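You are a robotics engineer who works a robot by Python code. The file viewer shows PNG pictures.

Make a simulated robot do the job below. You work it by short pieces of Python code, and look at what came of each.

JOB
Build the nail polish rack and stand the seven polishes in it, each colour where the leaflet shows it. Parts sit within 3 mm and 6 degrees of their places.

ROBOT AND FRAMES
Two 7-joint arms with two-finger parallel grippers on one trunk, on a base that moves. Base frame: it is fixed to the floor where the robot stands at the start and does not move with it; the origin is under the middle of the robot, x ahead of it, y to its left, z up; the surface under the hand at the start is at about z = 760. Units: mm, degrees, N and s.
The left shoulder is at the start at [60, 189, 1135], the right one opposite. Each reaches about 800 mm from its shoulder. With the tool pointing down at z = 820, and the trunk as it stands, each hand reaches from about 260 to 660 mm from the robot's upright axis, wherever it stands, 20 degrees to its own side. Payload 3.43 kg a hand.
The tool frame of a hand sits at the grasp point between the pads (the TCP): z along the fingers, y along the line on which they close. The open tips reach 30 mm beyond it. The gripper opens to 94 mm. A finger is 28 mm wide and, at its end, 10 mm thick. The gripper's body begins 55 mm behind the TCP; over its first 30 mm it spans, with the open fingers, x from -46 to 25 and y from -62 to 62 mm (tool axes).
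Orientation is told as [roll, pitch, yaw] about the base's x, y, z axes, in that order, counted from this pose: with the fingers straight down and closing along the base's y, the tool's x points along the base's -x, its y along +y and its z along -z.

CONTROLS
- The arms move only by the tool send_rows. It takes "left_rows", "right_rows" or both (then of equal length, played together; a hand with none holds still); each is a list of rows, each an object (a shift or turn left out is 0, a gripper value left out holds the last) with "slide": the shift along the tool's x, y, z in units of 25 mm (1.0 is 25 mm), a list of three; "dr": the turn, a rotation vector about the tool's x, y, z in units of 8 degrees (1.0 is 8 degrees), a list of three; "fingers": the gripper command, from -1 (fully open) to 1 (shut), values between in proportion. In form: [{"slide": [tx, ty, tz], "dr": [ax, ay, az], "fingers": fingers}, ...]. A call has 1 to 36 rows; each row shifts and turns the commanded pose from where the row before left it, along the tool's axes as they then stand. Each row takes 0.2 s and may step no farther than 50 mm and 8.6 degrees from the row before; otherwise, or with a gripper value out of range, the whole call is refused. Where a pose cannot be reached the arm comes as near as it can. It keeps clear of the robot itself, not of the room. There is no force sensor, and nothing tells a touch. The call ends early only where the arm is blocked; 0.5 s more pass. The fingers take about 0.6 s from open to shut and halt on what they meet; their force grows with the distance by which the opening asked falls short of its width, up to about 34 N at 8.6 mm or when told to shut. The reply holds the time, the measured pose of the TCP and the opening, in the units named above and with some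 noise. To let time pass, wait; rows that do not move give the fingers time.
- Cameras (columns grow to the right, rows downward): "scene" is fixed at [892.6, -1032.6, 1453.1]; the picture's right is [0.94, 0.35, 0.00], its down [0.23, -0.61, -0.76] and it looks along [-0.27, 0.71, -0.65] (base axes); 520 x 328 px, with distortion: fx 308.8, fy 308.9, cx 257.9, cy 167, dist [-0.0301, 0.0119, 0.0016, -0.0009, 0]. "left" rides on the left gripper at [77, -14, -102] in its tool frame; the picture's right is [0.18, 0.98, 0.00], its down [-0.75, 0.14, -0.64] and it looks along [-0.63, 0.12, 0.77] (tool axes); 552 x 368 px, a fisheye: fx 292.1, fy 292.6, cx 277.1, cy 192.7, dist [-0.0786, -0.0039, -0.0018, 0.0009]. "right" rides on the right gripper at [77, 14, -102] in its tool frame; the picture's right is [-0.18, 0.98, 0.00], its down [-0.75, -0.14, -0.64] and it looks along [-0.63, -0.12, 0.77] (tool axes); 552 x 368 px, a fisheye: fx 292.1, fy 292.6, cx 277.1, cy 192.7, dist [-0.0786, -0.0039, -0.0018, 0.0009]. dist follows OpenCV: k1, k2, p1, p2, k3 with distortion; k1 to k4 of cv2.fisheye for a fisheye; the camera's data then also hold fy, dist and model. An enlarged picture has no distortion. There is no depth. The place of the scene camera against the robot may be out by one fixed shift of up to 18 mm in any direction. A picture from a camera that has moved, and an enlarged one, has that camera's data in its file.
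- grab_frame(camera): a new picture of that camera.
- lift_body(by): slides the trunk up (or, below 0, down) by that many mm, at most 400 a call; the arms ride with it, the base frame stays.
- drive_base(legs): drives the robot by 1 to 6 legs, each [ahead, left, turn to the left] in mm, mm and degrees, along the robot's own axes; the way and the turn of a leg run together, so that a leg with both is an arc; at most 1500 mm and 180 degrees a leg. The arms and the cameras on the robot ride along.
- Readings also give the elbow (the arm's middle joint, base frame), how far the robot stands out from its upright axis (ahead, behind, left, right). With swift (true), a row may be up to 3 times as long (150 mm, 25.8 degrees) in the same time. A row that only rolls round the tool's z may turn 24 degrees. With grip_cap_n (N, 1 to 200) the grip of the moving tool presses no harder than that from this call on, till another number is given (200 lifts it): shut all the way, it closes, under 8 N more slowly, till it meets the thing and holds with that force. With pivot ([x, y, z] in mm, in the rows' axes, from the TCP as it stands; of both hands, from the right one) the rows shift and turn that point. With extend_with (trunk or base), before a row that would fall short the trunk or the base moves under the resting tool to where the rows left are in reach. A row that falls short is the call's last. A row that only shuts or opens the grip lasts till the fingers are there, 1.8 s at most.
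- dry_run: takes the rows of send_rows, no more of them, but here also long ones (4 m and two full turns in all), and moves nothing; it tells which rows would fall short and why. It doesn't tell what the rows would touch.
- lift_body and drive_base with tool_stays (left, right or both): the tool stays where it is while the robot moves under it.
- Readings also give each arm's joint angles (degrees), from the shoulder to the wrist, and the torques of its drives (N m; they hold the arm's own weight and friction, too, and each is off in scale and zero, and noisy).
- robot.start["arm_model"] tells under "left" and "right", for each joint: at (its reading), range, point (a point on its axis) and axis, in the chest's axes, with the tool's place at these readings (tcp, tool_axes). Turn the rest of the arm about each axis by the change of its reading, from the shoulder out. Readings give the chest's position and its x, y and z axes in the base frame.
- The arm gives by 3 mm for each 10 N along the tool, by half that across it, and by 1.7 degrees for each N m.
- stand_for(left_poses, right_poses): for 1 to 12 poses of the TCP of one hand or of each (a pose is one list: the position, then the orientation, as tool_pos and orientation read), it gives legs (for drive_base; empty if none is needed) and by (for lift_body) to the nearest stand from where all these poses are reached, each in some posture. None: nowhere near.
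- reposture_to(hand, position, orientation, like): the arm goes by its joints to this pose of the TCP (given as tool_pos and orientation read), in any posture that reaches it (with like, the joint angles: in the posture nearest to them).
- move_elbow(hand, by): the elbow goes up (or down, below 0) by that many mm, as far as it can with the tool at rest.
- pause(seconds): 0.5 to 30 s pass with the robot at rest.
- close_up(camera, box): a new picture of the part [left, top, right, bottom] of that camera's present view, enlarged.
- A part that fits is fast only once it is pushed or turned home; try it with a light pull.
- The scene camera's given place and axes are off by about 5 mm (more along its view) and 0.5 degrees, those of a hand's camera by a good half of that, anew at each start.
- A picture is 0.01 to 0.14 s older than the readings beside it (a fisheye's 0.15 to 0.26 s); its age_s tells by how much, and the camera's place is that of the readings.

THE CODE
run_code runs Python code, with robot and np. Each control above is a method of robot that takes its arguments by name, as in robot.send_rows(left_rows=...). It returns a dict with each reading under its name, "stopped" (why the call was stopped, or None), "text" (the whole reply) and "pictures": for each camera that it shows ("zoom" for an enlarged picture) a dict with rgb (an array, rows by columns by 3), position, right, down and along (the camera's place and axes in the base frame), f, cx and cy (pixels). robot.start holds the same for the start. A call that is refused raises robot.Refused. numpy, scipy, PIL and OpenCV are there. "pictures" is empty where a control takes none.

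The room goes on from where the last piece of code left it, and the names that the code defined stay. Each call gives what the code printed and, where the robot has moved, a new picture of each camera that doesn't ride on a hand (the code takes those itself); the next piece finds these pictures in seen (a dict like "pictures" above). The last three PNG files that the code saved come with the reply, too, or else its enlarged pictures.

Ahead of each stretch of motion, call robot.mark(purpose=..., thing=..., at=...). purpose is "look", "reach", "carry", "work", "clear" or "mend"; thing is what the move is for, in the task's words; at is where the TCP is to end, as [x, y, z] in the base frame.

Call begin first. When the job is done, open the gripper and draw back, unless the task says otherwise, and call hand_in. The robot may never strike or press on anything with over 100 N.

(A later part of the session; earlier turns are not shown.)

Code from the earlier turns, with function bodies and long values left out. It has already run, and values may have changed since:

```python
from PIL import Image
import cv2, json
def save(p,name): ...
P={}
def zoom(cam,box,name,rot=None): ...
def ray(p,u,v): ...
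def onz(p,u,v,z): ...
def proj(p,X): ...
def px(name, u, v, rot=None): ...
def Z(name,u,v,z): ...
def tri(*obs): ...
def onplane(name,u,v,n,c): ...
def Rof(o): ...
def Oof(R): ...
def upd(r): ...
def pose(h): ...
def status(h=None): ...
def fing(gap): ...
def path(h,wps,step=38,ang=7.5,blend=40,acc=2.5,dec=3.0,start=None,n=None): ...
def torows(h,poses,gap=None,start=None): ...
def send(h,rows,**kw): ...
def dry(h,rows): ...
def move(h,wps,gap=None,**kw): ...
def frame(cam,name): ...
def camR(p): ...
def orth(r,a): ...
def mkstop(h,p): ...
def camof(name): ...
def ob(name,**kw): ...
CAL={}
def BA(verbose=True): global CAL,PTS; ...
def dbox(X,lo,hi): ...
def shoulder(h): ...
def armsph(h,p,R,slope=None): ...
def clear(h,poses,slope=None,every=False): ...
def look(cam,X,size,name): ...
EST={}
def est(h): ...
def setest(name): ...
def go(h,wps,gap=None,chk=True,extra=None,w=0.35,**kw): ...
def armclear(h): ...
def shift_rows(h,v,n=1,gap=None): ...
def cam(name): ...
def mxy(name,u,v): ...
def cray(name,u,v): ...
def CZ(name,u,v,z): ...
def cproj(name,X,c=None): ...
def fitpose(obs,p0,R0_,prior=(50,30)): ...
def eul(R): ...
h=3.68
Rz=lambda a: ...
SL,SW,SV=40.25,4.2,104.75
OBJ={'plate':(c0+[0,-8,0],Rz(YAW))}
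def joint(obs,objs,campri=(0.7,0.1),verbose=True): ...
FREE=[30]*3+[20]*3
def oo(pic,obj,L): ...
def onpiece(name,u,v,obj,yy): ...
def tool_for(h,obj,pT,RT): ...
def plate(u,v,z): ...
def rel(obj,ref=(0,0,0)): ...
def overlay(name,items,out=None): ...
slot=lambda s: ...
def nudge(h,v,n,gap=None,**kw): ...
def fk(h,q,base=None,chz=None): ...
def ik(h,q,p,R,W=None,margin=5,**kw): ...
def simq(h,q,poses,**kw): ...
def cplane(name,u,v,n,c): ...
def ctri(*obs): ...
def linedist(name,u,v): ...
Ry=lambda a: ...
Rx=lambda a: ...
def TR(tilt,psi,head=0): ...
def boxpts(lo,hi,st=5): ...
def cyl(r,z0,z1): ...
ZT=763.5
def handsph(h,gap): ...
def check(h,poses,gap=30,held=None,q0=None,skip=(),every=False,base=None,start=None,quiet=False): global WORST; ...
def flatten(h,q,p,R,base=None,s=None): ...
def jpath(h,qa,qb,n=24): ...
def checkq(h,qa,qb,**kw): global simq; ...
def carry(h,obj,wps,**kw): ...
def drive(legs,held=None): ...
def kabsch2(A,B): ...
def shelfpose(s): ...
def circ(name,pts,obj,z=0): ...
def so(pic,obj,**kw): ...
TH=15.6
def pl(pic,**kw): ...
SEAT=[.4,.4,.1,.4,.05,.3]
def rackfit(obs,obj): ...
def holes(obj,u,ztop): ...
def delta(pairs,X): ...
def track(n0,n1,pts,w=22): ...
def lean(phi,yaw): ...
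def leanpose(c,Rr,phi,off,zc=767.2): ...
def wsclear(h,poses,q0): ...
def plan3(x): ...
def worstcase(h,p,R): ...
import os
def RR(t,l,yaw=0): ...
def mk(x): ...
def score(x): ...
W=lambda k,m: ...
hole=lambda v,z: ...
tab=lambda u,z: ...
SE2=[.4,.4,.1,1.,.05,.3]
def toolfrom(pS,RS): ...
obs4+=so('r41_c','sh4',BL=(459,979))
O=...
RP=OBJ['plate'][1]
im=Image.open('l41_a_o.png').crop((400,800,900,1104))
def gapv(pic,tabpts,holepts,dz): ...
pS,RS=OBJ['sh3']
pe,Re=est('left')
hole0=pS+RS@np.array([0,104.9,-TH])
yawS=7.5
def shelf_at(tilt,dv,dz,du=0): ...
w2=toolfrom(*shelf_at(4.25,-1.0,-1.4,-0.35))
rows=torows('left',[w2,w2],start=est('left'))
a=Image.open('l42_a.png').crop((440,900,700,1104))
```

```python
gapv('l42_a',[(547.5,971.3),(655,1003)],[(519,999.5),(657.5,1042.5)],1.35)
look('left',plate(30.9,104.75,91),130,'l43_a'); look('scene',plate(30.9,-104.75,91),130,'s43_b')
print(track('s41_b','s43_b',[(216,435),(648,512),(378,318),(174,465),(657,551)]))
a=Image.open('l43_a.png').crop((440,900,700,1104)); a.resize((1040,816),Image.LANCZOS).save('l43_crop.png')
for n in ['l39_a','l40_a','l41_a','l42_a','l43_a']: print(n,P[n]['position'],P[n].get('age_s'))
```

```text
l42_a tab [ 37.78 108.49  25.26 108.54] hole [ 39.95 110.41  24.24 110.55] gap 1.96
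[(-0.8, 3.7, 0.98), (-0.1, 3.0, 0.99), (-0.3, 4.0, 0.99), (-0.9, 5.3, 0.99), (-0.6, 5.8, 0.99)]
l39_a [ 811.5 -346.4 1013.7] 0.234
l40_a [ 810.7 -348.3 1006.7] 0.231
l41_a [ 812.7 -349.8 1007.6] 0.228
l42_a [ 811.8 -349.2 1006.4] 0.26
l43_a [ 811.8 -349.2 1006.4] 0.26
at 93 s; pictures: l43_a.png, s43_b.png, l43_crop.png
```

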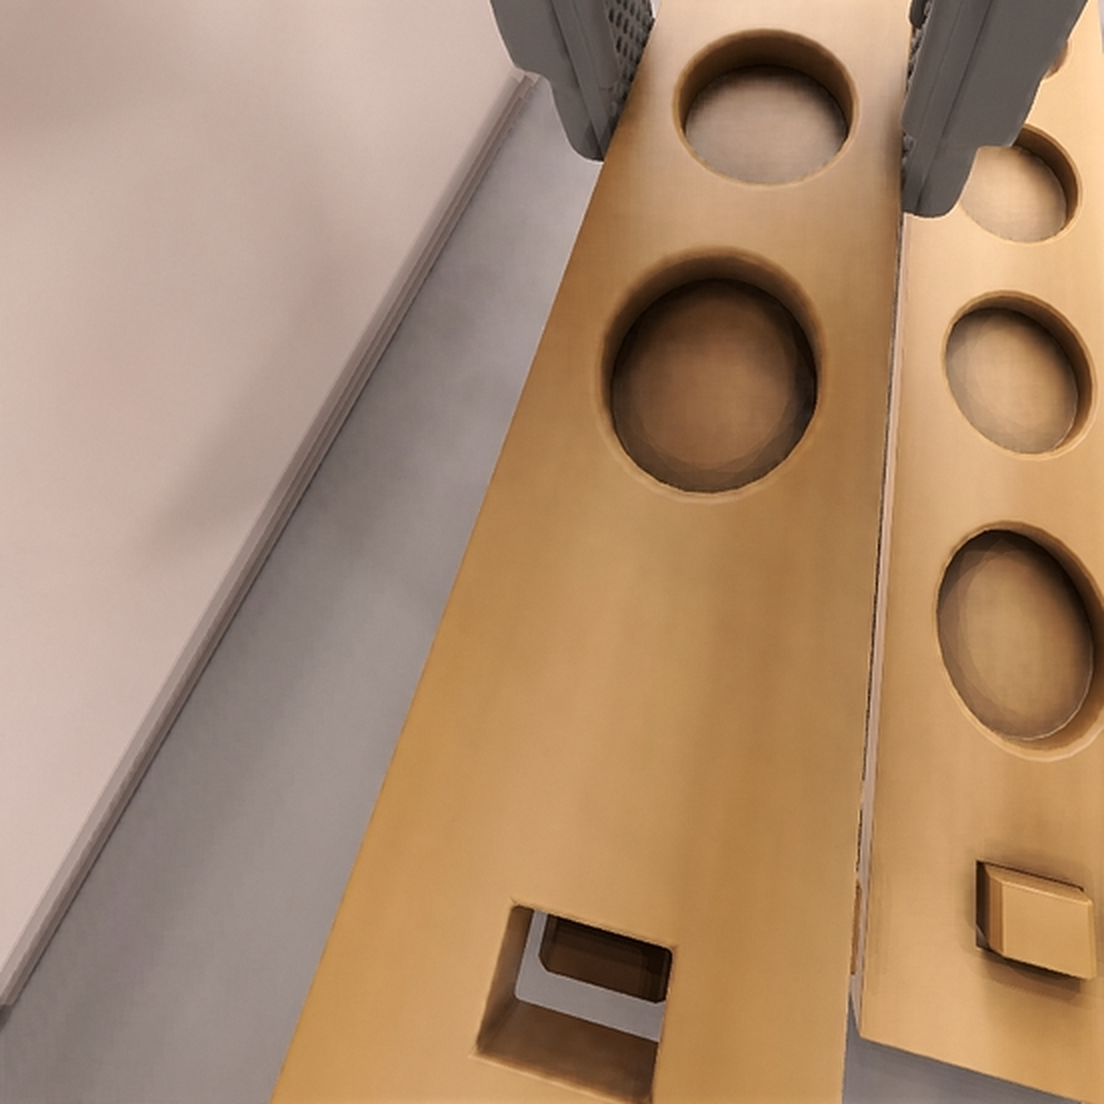

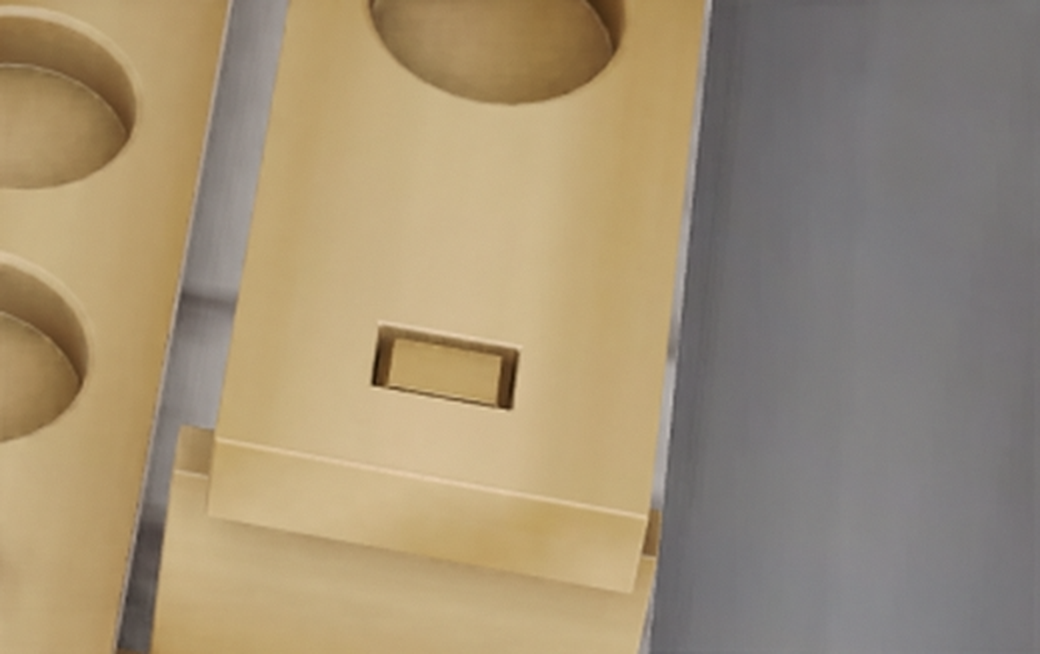

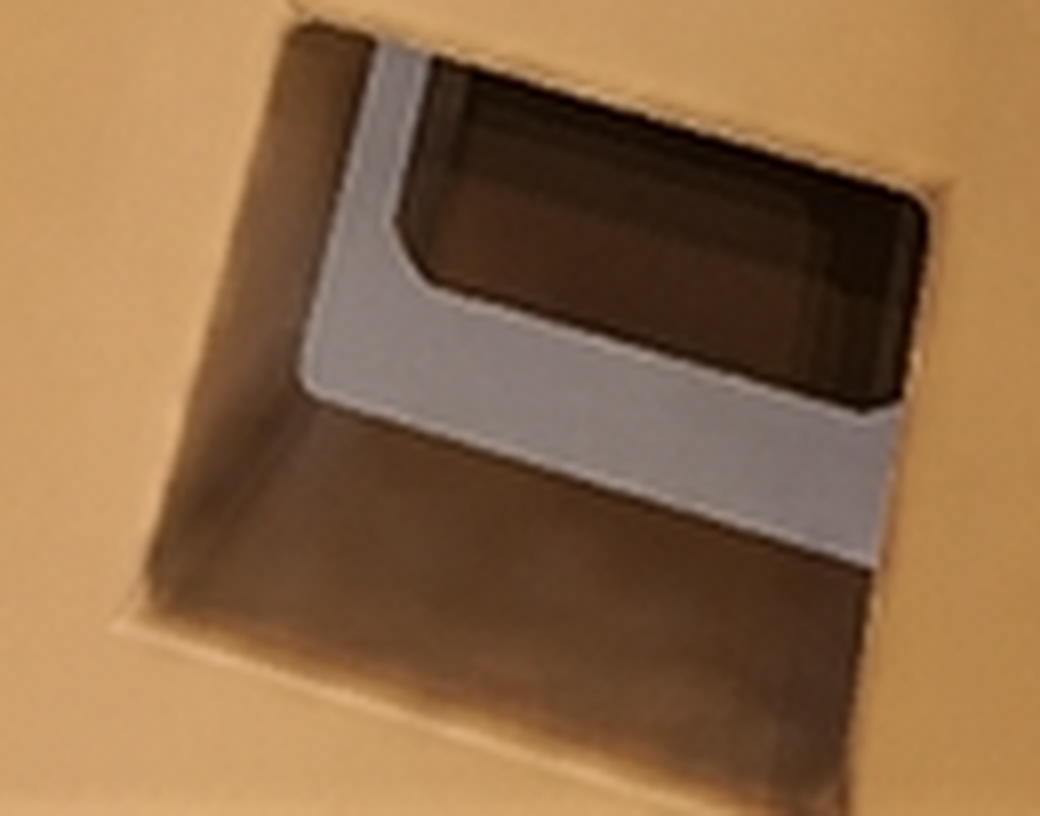

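```python
robot.mark(purpose='mend',thing='upper shelf',at=[float(v) for v in est('left')[0]+RP@np.array([0,-1.25,0])])
dv=RP@np.array([-0.1,-1.25,0]); r=send('left',shift_rows('left',dv,1)+[{}]); status('left'); OBJ['sh3']=(OBJ['sh3'][0]+dv,OBJ['sh3'][1])
look('left',plate(30.9,104.75,91),130,'l44_a'); look('scene',plate(30.9,-104.75,91),130,'s44_b'); look('right',plate(25,104,85),80,'r44_c')
print(track('s43_b','s44_b',[(216,438),(648,515),(378,321),(174,470),(657,556)]),track('r42_c','r44_c',[(254,446),(641,347),(479,774),(459,979)]))
a=Image.open('l44_a.png').crop((440,900,700,1104)); a.resize((1040,816),Image.LANCZOS).save('l44_crop.png')
```

```text
t 94.0 stopped None base [276.2, -440.5, 0.2] chest [278.9, -443.6, 1133.1]
left [834.7, -420.8, 900.2] [0.0, 2.9, -82.9] gap 51.4 q [-19.5, 56.8, 11.8, 59.4, -3.2, 53.3, -61.6] elbow [612.4, -351.8, 1245.3] tau [0.79, -22.37, -10.27, -5.05, 0.02, -0.06, 0.29]
[(-0.9, 4.0, 0.98), (-0.7, 4.2, 0.99), (-1.3, 4.4, 0.99), (-0.2, 1.9, 0.99), (-0.3, 1.6, 0.99)] [(10.9, 11.3, 0.99), (8.6, 9.6, 0.98), (-0.2, 0.1, 0.97), (0.0, -0.1, 0.99)]
at 94 s; pictures: scene, s44_b.png, r44_c.png, l44_crop.png
```

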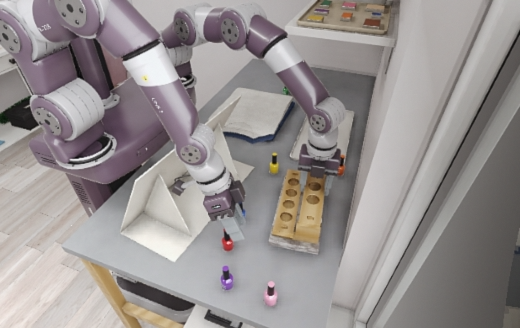

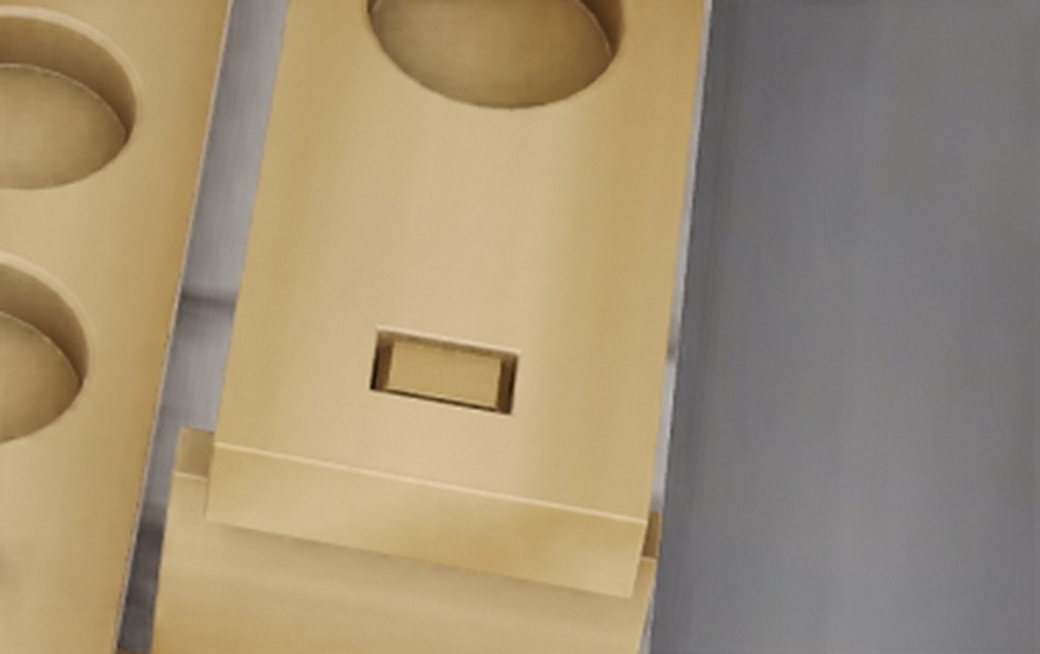

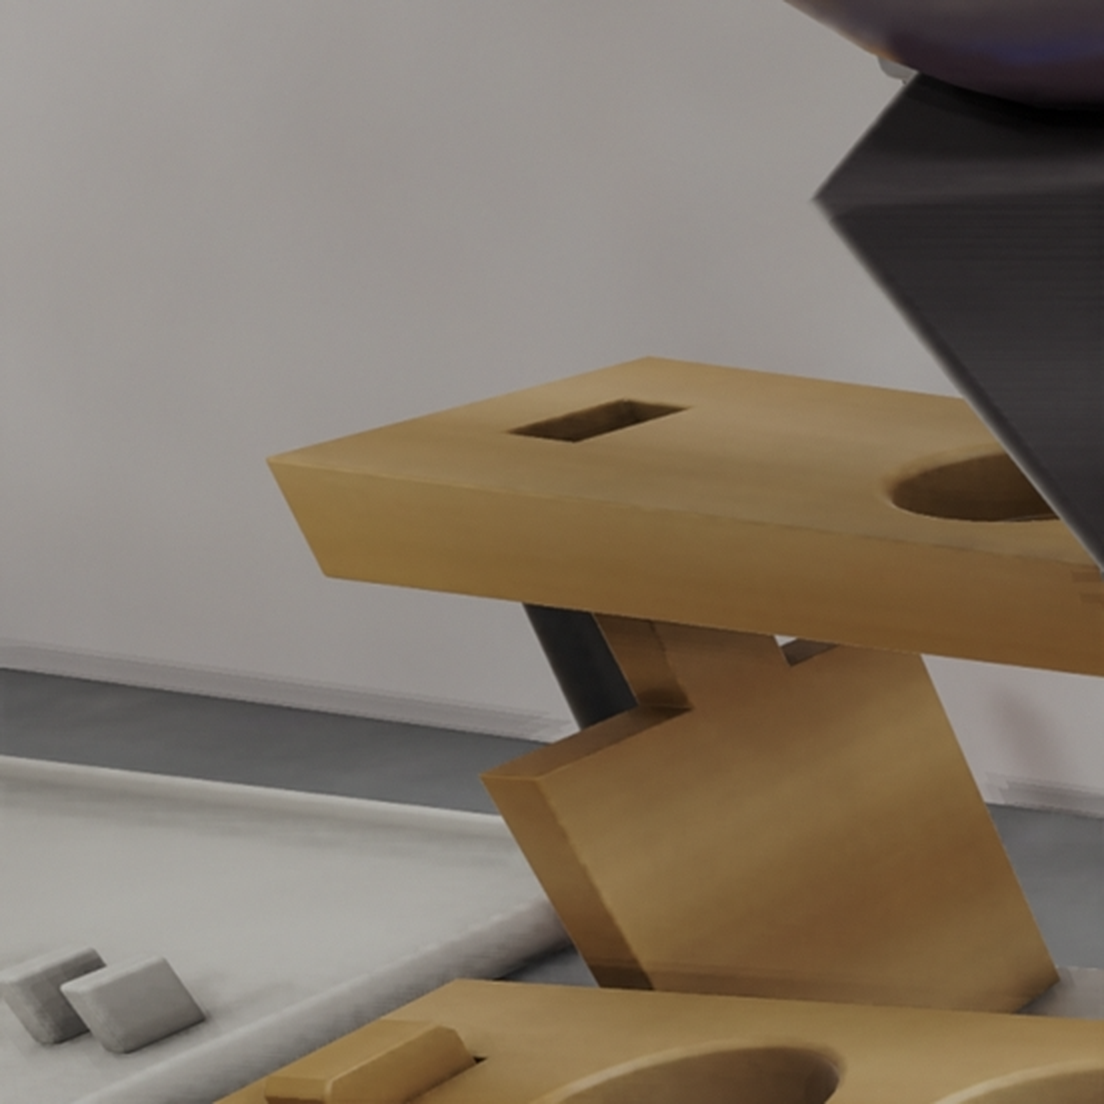

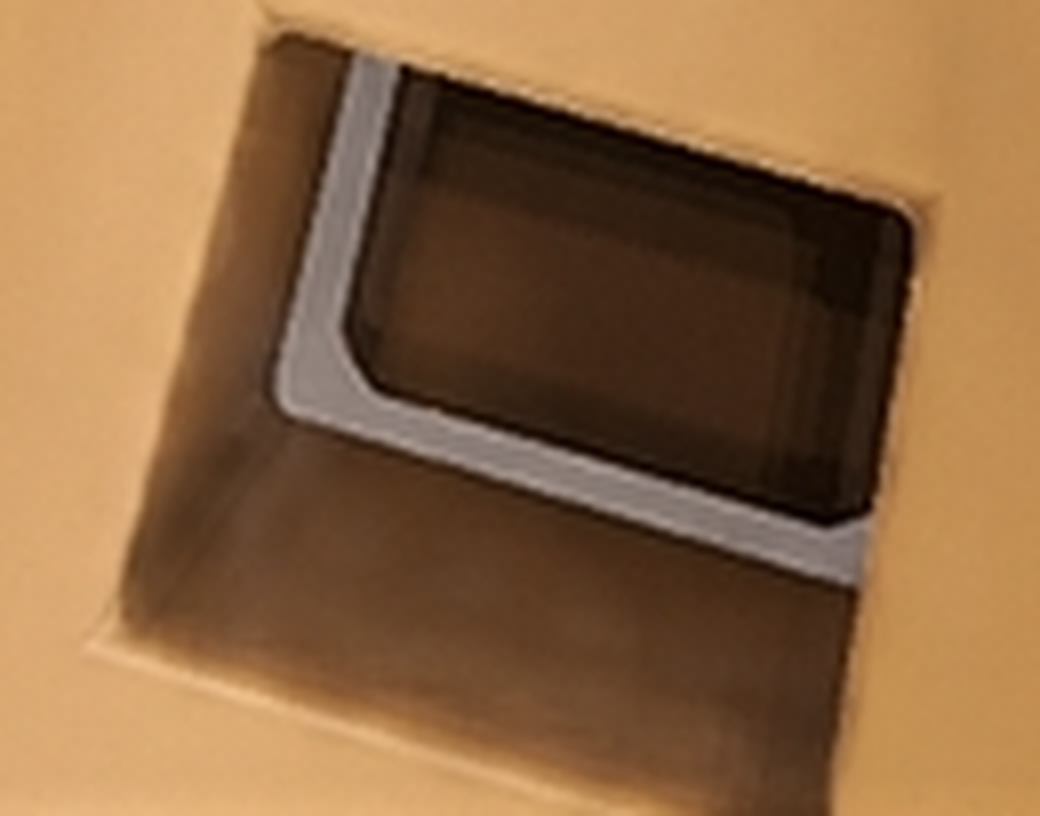

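```python
pS,RS=OBJ['sh3']; hole0=pS+RS@np.array([0,104.9,-TH]); pe,Re=est('left'); REL=(Re.T@(pS-pe),Re.T@RS)
wa=toolfrom(*shelf_at(4.0,-0.1,-1.5)); wb=toolfrom(*shelf_at(3.3,-0.15,-5))
robot.mark(purpose='carry',thing='upper shelf',at=[float(v) for v in toolfrom(*shelf_at(0.2,-0.3,-24))[0]])
r=send('left',torows('left',[wa,wb],start=est('left'))); EST['left']=wb; status('left')
look('right',plate(25,104,85),80,'r45_c')
def track2(n0,n1,pt,guess,w=25,s=45):
    a=cv2.imread(n0+'.png',0).astype(np.float32); b=cv2.imread(n1+'.png',0).astype(np.float32); u,v=pt; gu,gv=u+guess[0],v+guess[1]
    M=cv2.matchTemplate(b[gv-w-s:gv+w+s+1,gu-w-s:gu+w+s+1],a[v-w:v+w+1,u-w:u+w+1],cv2.TM_CCOEFF_NORMED); _,mx,_,(i,j)=cv2.minMaxLoc(M); return guess[0]+i-s,guess[1]+j-s,round(mx,2)
t=track2('r44_c','r45_c',(265,457),(10,20)); print(t)
if t[1]>20 and t[2]>.85:
    ws=[toolfrom(*shelf_at(a,b,c)) for a,b,c in [(2.2,-.2,-9.5),(1.0,-.2,-14.5),(0.2,-.2,-19),(0.1,-.2,-23),(0.1,-.2,-25.5),(0.1,-.2,-27.5)]]
    robot.mark(purpose='work',thing='upper shelf',at=[float(v) for v in ws[-1][0]])
    r=send('left',torows('left',ws,start=est('left'))); EST['left']=ws[-1]; status('left'); print(ws[-1][0],Oof(ws[-1][1]))
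    look('left',plate(30.9,104.75,83),130,'l46_a'); look('scene',plate(30.9,-104.75,75),130,'s46_b'); look('right',plate(10,80,65),120,'r46_b')
```

```text
t 94.7 stopped None base [276.2, -440.5, 0.2] chest [278.9, -443.5, 1133.1]
left [834.3, -421.6, 897.1] [0.0, 2.1, -82.7] gap 51.4 q [-19.3, 56.8, 12.2, 59.7, -2.4, 52.3, -62.1] elbow [614.9, -350.7, 1245.0] tau [1.05, -22.83, -10.16, -4.8, 0.1, -0.11, 0.19]
(18, 33, 0.99)
t 96.0 stopped None base [276.2, -440.5, 0.2] chest [277.5, -444.1, 1132.4]
left [835.5, -418.4, 884.8] [-0.1, -1.2, -82.8] gap 51.4 q [-17.9, 56.9, 13.4, 60.4, 1.4, 48.9, -66.0] elbow [615.2, -343.6, 1242.0] tau [0.33, -17.99, -8.15, -3.89, 0.17, -0.31, 0.29]
[ 833.6 -419.3  881.1] [ -0.2  -1.4 -82.7]
at 96 s; pictures: scene, l46_a.png, s46_b.png, r46_b.png
```

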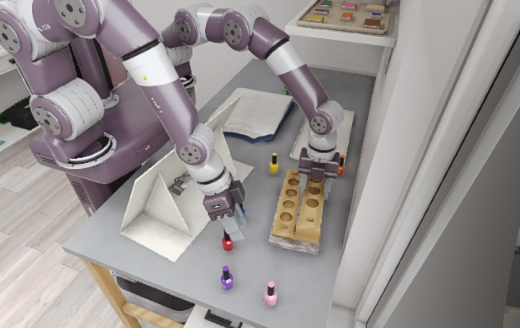

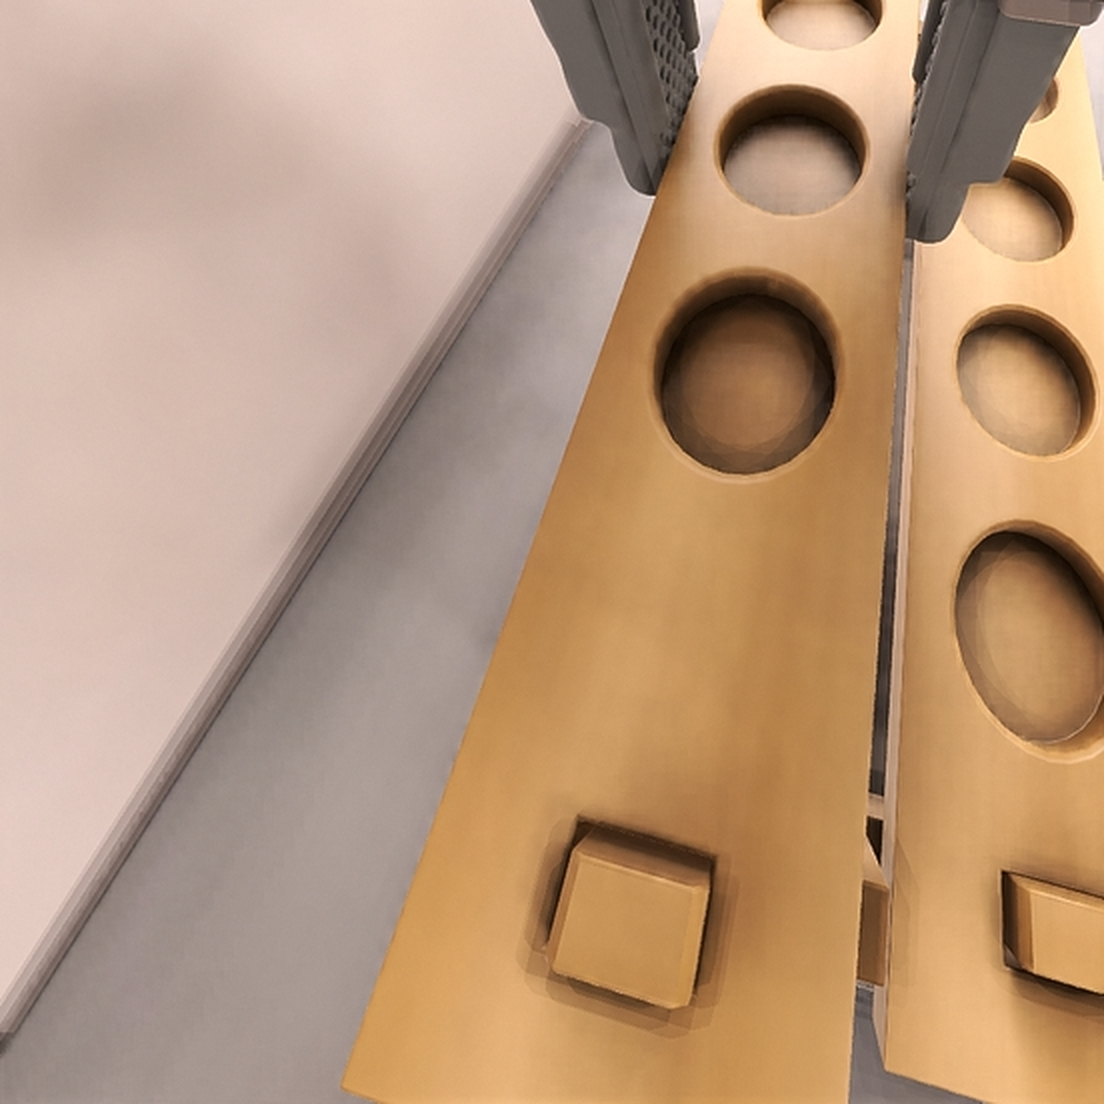

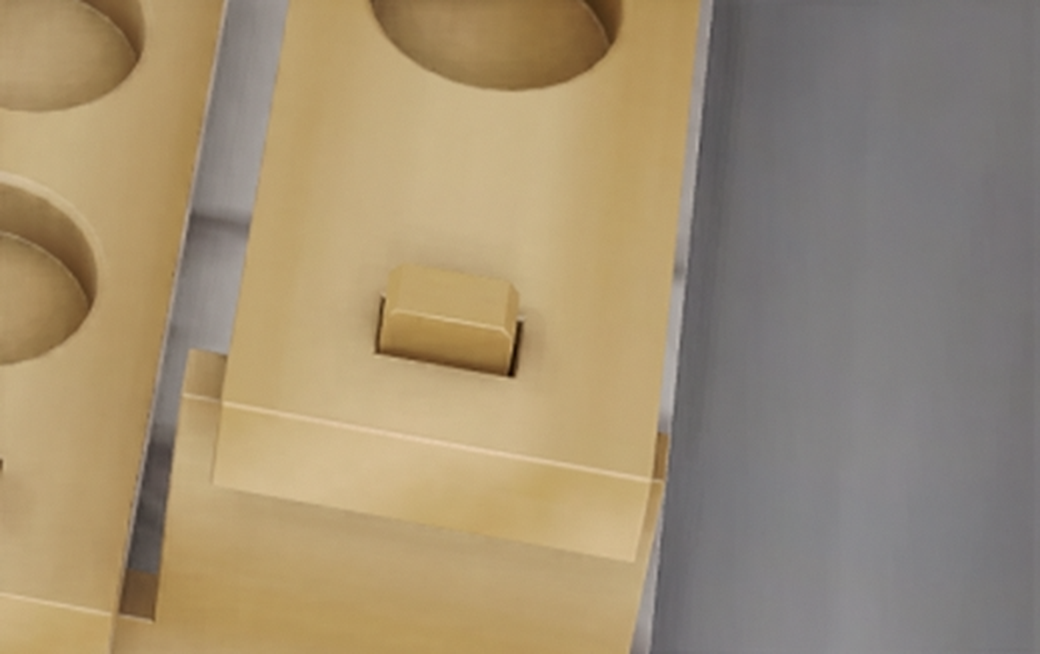

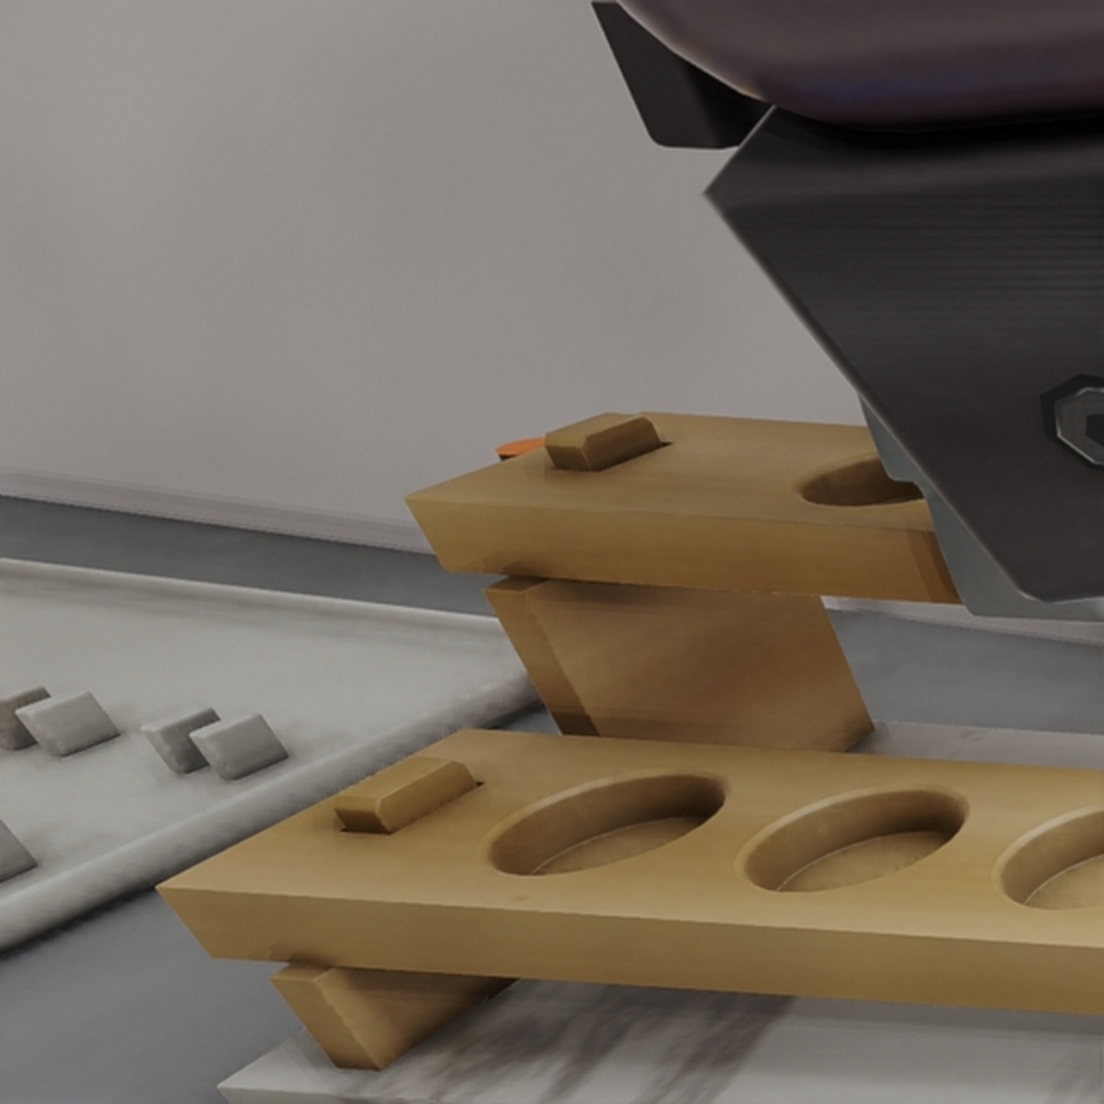

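```python
obs5=so('l46_a','sh3',fBR=(578,815),fFR=(718,857),BL=(340,1087))+so('l46_a','sh4',fBR=(1003,870),fBL=(1003,964),BL=(886,1069))
obs5+=so('s46_b','sh3',FR=(223,402),BR=(648,479),nBL=(525,320),nBR=(516,378),nFR=(375,353))+oo('s46_b','sh3',[((-25.9,-121.4,-TH),(213,481)),((25.9,-121.4,-TH),(632,561))])+so('s46_b','sh4',BR=(116,614))
obs5+=oo('s46_b','b',[((0,-h,67.4),(183,395)),((0,h,67.4),(190,350)),((60,-h,67.4),(665,481))])
obs5+=so('r46_b','sh3',FL=(404,496),fBR=(672,443))+oo('r46_b','sh3',[((-25.9,121.4,-TH),(446,571))])
obs5+=oo('r46_b','a',[((0,h,67.4),(483,588)),((0,-h,67.4),(519,592)),((-60,h,21.4),(271,978)),((-60,-h,21.4),(315,981))])
obs5+=so('r46_b','sh4',FL=(155,886),BL=(465,729))+pl('r46_b',FL=(217,1087))
O=joint(obs5,{'plate':OBJ['plate']+([.5,.5,.05,.01,.01,.2],),'a':(plate(0,SV,0),RP,SEAT),'b':(plate(0,-SV,0),RP,SEAT),'sh4':OBJ['sh4']+([.4,.4,.2,.1,.1,.2],),'sh3':(plate(30.9,0,83),RP,[2,2,2,1,1,1])})
OBJ.update(O); RP=OBJ['plate'][1]; rel('sh3',(30.9,0,83)); rel('sh4',(-30.9,0,37))
look('right',OBJ['purple'][0]+[0,0,36],100,'r46_pu'); look('right',OBJ['pink'][0]+[0,0,36],100,'r46_pk'); look('scene',OBJ['pink'][0]+[-53,0,36],200,'s46_pk')
```

```text
rms px 1.76 [('l46_a', (8.45, 100.5, 0), array([1.7, 4.5])), ('l46_a', (25.9, 121.4, 0), array([ 0.2, -4.8])), ('l46_a', (8.45, 100.5, 0), array([-0.4,  3.6])), ('s46_b', (25.9, -121.4, 0), array([4.8, 0.1])), ('s46_b', (25.9, -121.4, -15.6), array([ 3.8, -0.1]))]
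plate [ 802.04 -419.55  783.59] [ 0.   -0.    7.69] sd [0.39 0.42 0.05 0.01 0.01 0.18]
a [ 788.68 -315.56  783.63] [-0.05  0.01  7.53] sd [0.32 0.36 0.1  0.33 0.05 0.25]
b [ 816.31 -523.31  783.58] [-0.01  0.    7.57] sd [0.16 0.32 0.1  0.28 0.05 0.23]
sh4 [ 772.32 -422.19  820.84] [ 0.14 -0.02  7.61] sd [0.21 0.26 0.18 0.08 0.1  0.1 ]
sh3 [ 833.66 -416.23  867.46] [0.   0.03 7.54] sd [0.21 0.33 0.32 0.13 0.34 0.11]
sh3 in plate frame, less aim: [ 0.88 -0.94  0.87] angles [-0.    0.03 -0.15]
sh4 in plate frame, less aim: [1.09 1.35 0.25] angles [ 0.13 -0.02 -0.07]
at 96 s; pictures: r46_pu.png, r46_pk.png, s46_pk.png
```

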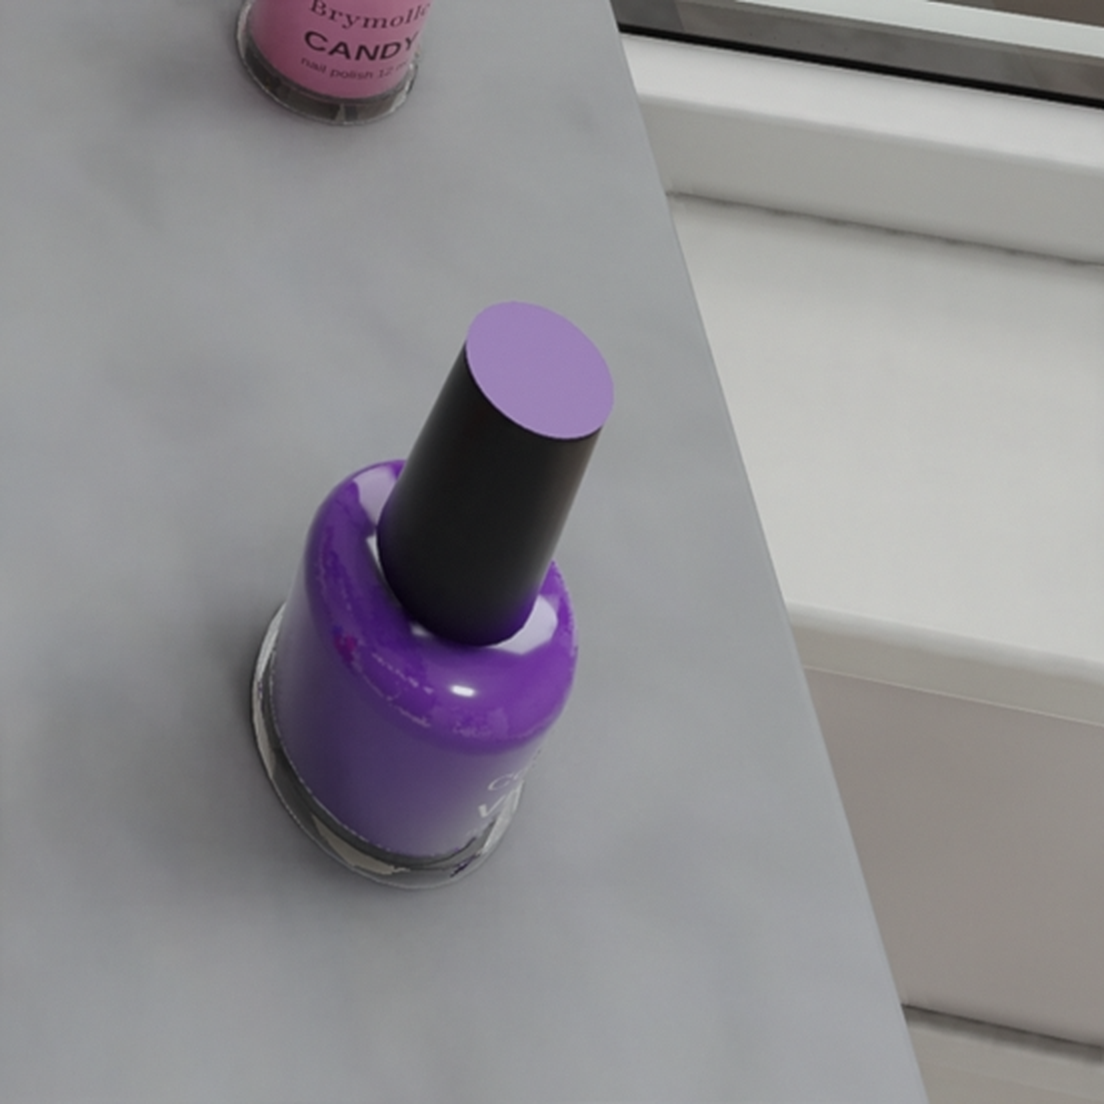

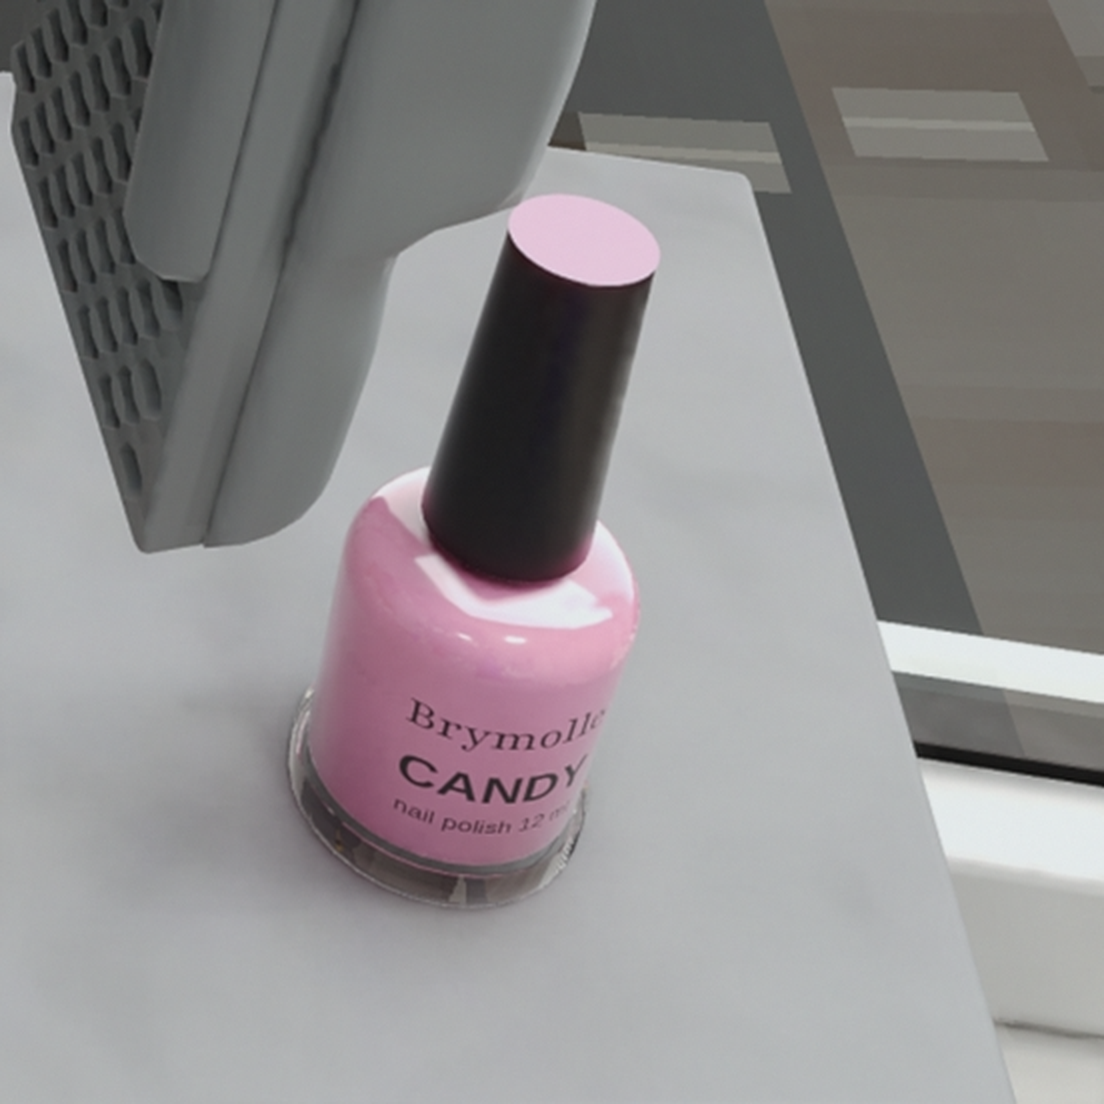

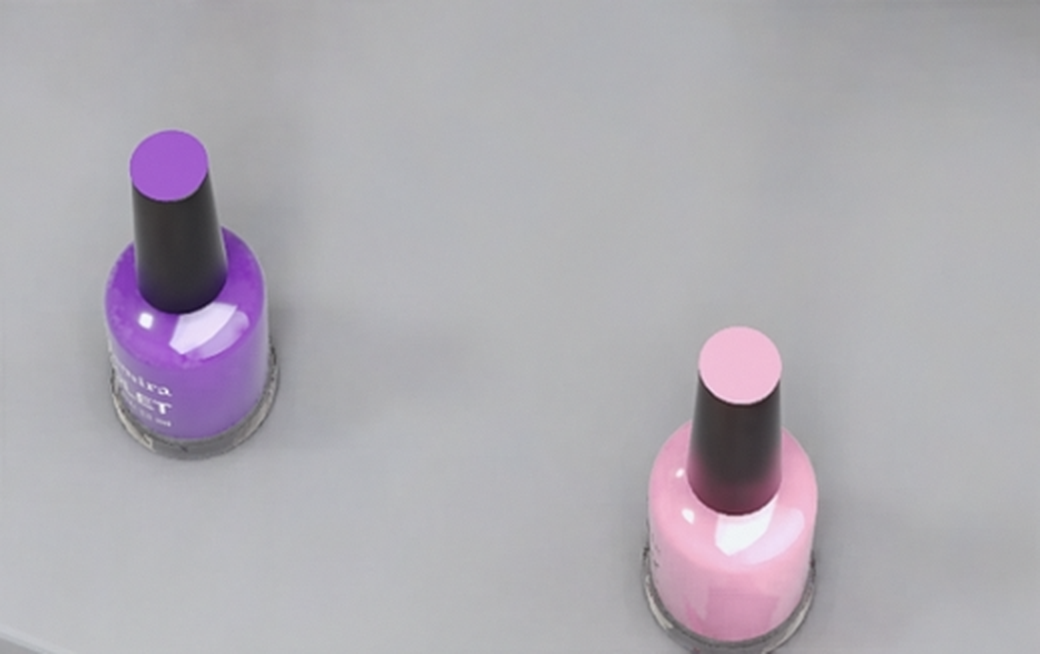

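```python
print(ctri(('r46_pu',540,370),('s46_pk',169,165)),ctri(('r46_pk',584,240),('s46_pk',740,365)))
def raddist(pic,q,axis):
    o,d=cray(pic,*q); n=np.cross(d,[0,0,1.]); n/=np.linalg.norm(n); r=n@(axis-o); t=((axis-o)[:2]@d[:2])/(d[:2]@d[:2]); return round(float(r),2),round(float((o+t*d)[2]-ZT),1)
pu=ctri(('r46_pu',540,370),('s46_pk',169,165))[0]; pk=ctri(('r46_pk',584,240),('s46_pk',740,365))[0]
for nm,pic,ax,L in [('foot','s46_pk',pu,[(109,375),(280,372)]),('body','s46_pk',pu,[(105,305),(268,298)]),('cap top','s46_pk',pu,[(130,166),(208,163)]),('cap foot','s46_pk',pu,[(137,275),(227,270)]),
                    ('foot','s46_pk',pk,[(642,575),(817,578)]),('body','s46_pk',pk,[(650,490),(819,495)]),('foot','r46_pk',pk,[(287,735),(584,840)]),('body','r46_pk',pk,[(340,565),(634,640)]),('body low','r46_pk',pk,[(309,715),(586,790)]),('cap top','r46_pk',pk,[(508,228),(660,258)]),('cap foot','r46_pk',pk,[(421,505),(591,545)])]:
    a,b=[raddist(pic,q,ax) for q in L]; print(nm,pic,a,b,'dia',round(abs(a[0]-b[0]),1))
# pockets
print('lower, scene (inner edge)',circ('s41_t',[(277,120),(300,180),(380,240),(470,263),(560,245),(640,180),(651,120),(620,40)],'sh4',-1))
print('lower, scene (outer edge)',circ('s41_t',[(264,110),(290,25),(662,115),(640,35)]+[(470,266)],'sh4',0))
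print('lower floor',[circ('s41_t',[(283,135),(340,80),(400,55),(450,49),(520,62),(590,105),(638,175)],'sh4',-z) for z in(9,10,11,12)])
print('upper, left cam (inner)',circ('l46_a',[(661,390),(680,440),(745,474),(805,448),(835,385)],'sh3',-1))
print('upper, left cam (outer)',circ('l46_a',[(649,375),(670,447),(742,484),(815,450),(845,370),(820,298),(755,266),(685,296)],'sh3',0))
print('upper mid (outer)',circ('l46_a',[(715,148),(735,195),(795,217),(852,195),(871,148),(850,103),(792,84),(737,102)],'sh3',0))
print('lower',[circ('l38_c',L,'sh4',0) for L in ([(474,810),(500,725),(570,684),(660,735),(722,870),(695,965),(615,1008),(520,950)],[(486,465),(510,400),(578,373),(660,415),(695,510),(675,575),(612,602),(520,555)])])
```

```text
(array([ 700.3, -692.9,  834.4]), [0.6, 0.6]) (array([ 807.5, -693.4,  835. ]), [0.4, 0.4])
foot s46_pk (15.29, 5.6) (-16.55, -4.0) dia 31.8
body s46_pk (14.12, 29.9) (-15.63, 22.8) dia 29.8
cap top s46_pk (6.27, 73.2) (-7.37, 70.1) dia 13.6
cap foot s46_pk (7.64, 37.6) (-8.67, 34.1) dia 16.3
foot s46_pk (15.46, -3.1) (-16.28, 1.3) dia 31.7
body s46_pk (14.42, 28.1) (-15.38, 31.4) dia 29.8
foot r46_pk (15.83, -2.1) (-16.49, -1.9) dia 32.3
body r46_pk (14.5, 23.7) (-15.19, 26.8) dia 29.7
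body low r46_pk (14.04, 1.6) (-15.18, 4.9) dia 29.2
cap top r46_pk (6.58, 70.3) (-7.27, 71.8) dia 13.8
cap foot r46_pk (8.07, 34.4) (-8.71, 36.3) dia 16.8
lower, scene (inner edge) (array([ -0.1, -68. ]), np.float64(16.4))
lower, scene (outer edge) (array([ -0. , -68.1]), np.float64(17.5))
lower floor [(array([  0.1, -69.8]), np.float64(15.99)), (array([ -0., -69.]), np.float64(16.02)), (array([ -0.1, -68.2]), np.float64(16.04)), (array([ -0.2, -67.3]), np.float64(16.07))]
upper, left cam (inner) (array([-0.8, 47.4]), np.float64(15.13))
upper, left cam (outer) (array([-0.5, 46.6]), np.float64(17.23))
upper mid (outer) (array([-0.7,  0.6]), np.float64(17.35))
lower [(array([ 0.1, 68.7]), np.float64(17.05)), (array([-0.5, 22.5]), np.float64(17.33))]
at 96 s; pictures: none, as the robot has not moved
```

```python
OBJ['purple']=(np.array([700.3,-692.9,ZT]),np.eye(3)); OBJ['pink']=(np.array([807.5,-693.4,ZT]),np.eye(3))
POCK={'pink':('sh3',-45.8),'purple':('sh3',0),'blue':('sh3',45.8),'green':('sh4',-68.3),'yellow':('sh4',-22.8),'orange':('sh4',22.8),'red':('sh4',68.3)}
pocket=lambda c,z=0:W(POCK[c][0],(0,POCK[c][1],z))
def heading(hd,X): d=np.array(X)-shoulder(hd); return float(np.degrees(np.arctan2(d[1],d[0])))
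def grip(foot,R,hz=56): return np.array(foot,float)+[0,0,hz]-20*R[:,2]
for c in POCK: print(c,OBJ[c][0],pocket(c),[ (hd,round(heading(hd,OBJ[c][0])),round(heading(hd,pocket(c)))) for hd in('left','right')])
hg=heading('left',OBJ['green'][0]); RGg=TR(15,hg,hg); Gg=grip(OBJ['green'][0],RGg); Ag=Gg+[0,0,48]
p,R=est('left')
wl=[(p+[0,0,30],R),([800,-408,930],TR(3,-80,-18)),([720,-375,922],TR(5,-75,-18)),([668,-280,903],TR(6,-62,-5)),([655,-130,900],TR(7,-20,20)),([625,60,900],TR(11,30,47)),(Ag,RGg)]
ps=path('left',wl,start=(p,R),ang=8.3); q=check('left',ps,gap=64,every=True)
print(dry('left',torows('left',ps,start=(p,R))))
```

```text
pink [ 807.5 -693.4  763.5] [ 839.7 -461.6  867.5] [('left', -43, -23), ('right', -8, 18)]
purple [ 700.3 -692.9  763.5] [ 833.7 -416.2  867.5] [('left', -50, -18), ('right', -10, 23)]
blue [ 650.8 -496.3  763.5] [ 827.7 -370.8  867.5] [('left', -38, -14), ('right', 23, 28)]
green [552.7 279.3 763.5] [ 781.4 -489.9  820.7] [('left', 68, -28), ('right', 77, 17)]
yellow [ 674.6 -265.   763.5] [ 775.3 -444.8  820.8] [('left', -2, -24), ('right', 47, 23)]
orange [ 882.  -197.9  763.5] [ 769.3 -399.6  820.9] [('left', 6, -19), ('right', 38, 28)]
red [ 657.2 -595.4  763.5] [ 763.3 -354.5  821. ] [('left', -47, -14), ('right', 6, 33)]
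0 [ 833.6 -419.3  888.6] q [-18.  58.  13.  59.   2.  50. -66.] err 0.1 slope 40 {'sh3': 4}
1 [ 829.2 -417.9  910. ] q [-18.  56.   9.  65.   2.  50. -66.] err 0.0 slope 40 {'sh3': 12}
2 [ 798.6 -407.   926.3] q [-19.  45.  13.  77.   0.  41. -62.] err 0.0 slope 46 {'sh3': 29}
3 [ 764.  -393.1  926.4] q [-19.  37.  18.  87.  -0.  34. -59.] err 0.0 slope 53 {'sh3': 30}
4 [ 731.3 -375.7  922.4] q [-18.  31.  22.  96.   0.  26. -58.] err 0.2 slope 59 {}
5 [ 706.2 -348.9  916.8] q [-15.  27.  25. 103.  -0.  21. -56.] err 0.1 slope 64 {}
6 [ 688.2 -316.8  910.4] q [-11.  24.  27. 108.  -0.  16. -56.] err 0.0 slope 69 {}
7 [ 673.3 -283.1  905. ] q [ -6.  22.  29. 111.  -0.  12. -57.] err 0.0 slope 72 {}
8 [ 666.5 -255.6  902.8] q [ -1.  21.  30. 113.  -0.  10. -54.] err 0.0 slope 74 {'wallshelf': 27}
9 [ 663.4 -227.2  901.9] q [  4.  21.  30. 113.  -0.   9. -51.] err 0.0 slope 75 {'wallshelf': 23}
10 [ 660.9 -198.1  901.4] q [  9.  21.  30. 113.  -0.   9. -48.] err 0.0 slope 75 {'wallshelf': 25}
11 [ 658.4 -168.9  900.8] q [ 14.  21.  30. 113.   0.   9. -45.] err 0.0 slope 74 {'wallshelf': 28}
12 [ 655.3 -138.4  900.3] q [ 19.  22.  30. 112.   0.   9. -42.] err 0.0 slope 74 {}
13 [ 651.5 -108.7  900. ] q [ 24.  23.  30. 111.   1.  10. -39.] err 0.0 slope 73 {}
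14 [646.8 -78.3 900. ] q [ 29.  24.  29. 109.   1.  10. -36.] err 0.0 slope 72 {}
15 [641.9 -47.3 900. ] q [ 33.  25.  29. 107.   1.  10. -33.] err 0.0 slope 71 {}
16 [637.  -16.3 900. ] q [ 38.  26.  28. 105.   1.  11. -29.] err 0.0 slope 69 {}
17 [632.2  14.7 900. ] q [ 42.  28.  27. 102.   1.  13. -24.] err 0.0 slope 67 {}
18 [626.4  46.2 899.8] q [ 45.  31.  25.  99.   0.  14. -19.] err 0.0 slope 65 {}
19 [617.5  80.6 898.6] q [ 49.  33.  24.  95.   0.  16. -16.] err 0.0 slope 63 {}
20 [605.6 116.  896.6] q [ 53.  37.  23.  91.   1.  18. -14.] err 0.0 slope 60 {}
21 [593.4 151.2 894.4] q [ 57.  40.  21.  87.   1.  20. -12.] err 0.0 slope 57 {}
22 [581.2 186.5 892.2] q [60. 44. 19. 81.  1. 22. -9.] err 0.0 slope 54 {}
23 [569.  221.7 890.1] q [63. 49. 16. 75.  0. 25. -6.] err 0.0 slope 50 {}
24 [558.9 251.1 888.3] q [66. 53. 14. 70.  0. 29. -3.] err 0.0 slope 47 {'green': 26}
25 [552.8 268.7 887.2] q [67. 56. 12. 66. -0. 31. -1.] err 0.0 slope 44 {'green': 30}
26 [550.7 274.6 886.8] q [67. 57. 12. 64. -0. 32.  0.] err 0.1 slope 43 {}
rows 27 max err 0.2 end q [67. 57. 12. 64. -0. 32.  0.] slope 43 | near: {'wallshelf': (23, 9), 'sh4': (37, 0), 'sh3': (4, 0), 'yellow': (38, 9), 'green': (26, 24)}
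every row is in reach
at 96 s; pictures: scene
```

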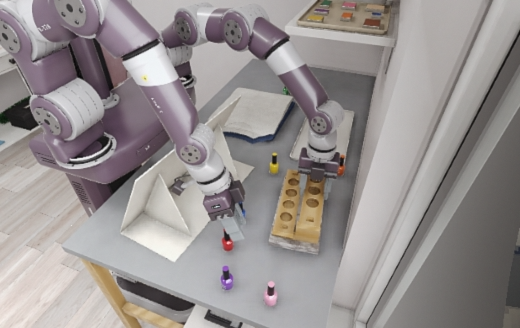

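```python
robot.mark(purpose='clear',thing='upper shelf',at=[720.,-375.,922.])
rows=shift_rows('left',[0,0,3.3],1)+[{'fingers':fing(64)}]
p,R=est('left')
wl=[(p+[0,0,30],R),([800,-408,930],TR(3,-80,-18)),([718,-375,922],TR(5,-75,-18)),([660,-280,903],TR(6,-62,-5)),([648,-130,900],TR(7,-20,20)),([622,60,900],TR(11,30,47)),(Ag,RGg)]
ps=path('left',wl,start=(p,R),ang=8.3,step=42); q=check('left',ps,gap=64)
rr=torows('left',ps,start=(p,R)); print(dry('left',rr))
k=4
for r_ in rr[k:]: r_['fingers']=fing(36)
assert WORST['wallshelf'][0]>=22 and WORST['leaflet'][0]>=30
r=send('left',rows+rr+[{}]); EST['left']=ps[-1]; status('left')
look('left',OBJ['green'][0]+[0,0,40],130,'l47_g'); look('scene',OBJ['green'][0]+[0,0,50],200,'s47_g'); look('scene',plate(5,0,70),260,'s47')
```

```text
rows 26 max err 0.3 end q [67. 56. 15. 62. -0. 32.  0.] slope 43 | near: {'wallshelf': (31, 8), 'sh4': (41, 0), 'sh3': (4, 0), 'yellow': (43, 8), 'green': (26, 23), 'leaflet': (39, 8)}
every row is in reach
t 103.0 stopped None base [276.2, -440.5, 0.2] chest [276.5, -442.1, 1132.5]
left [554.9, 275.6, 888.9] [0.3, -15.1, 67.4] gap 36.1 q [67.4, 55.3, 16.2, 59.8, -0.5, 33.5, 0.3] elbow [447.5, 13.7, 1242.8] tau [0.94, -22.32, -9.71, -5.04, 0.01, -0.35, 0.29]
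at 103 s; pictures: scene, l47_g.png, s47_g.png, s47.png
```

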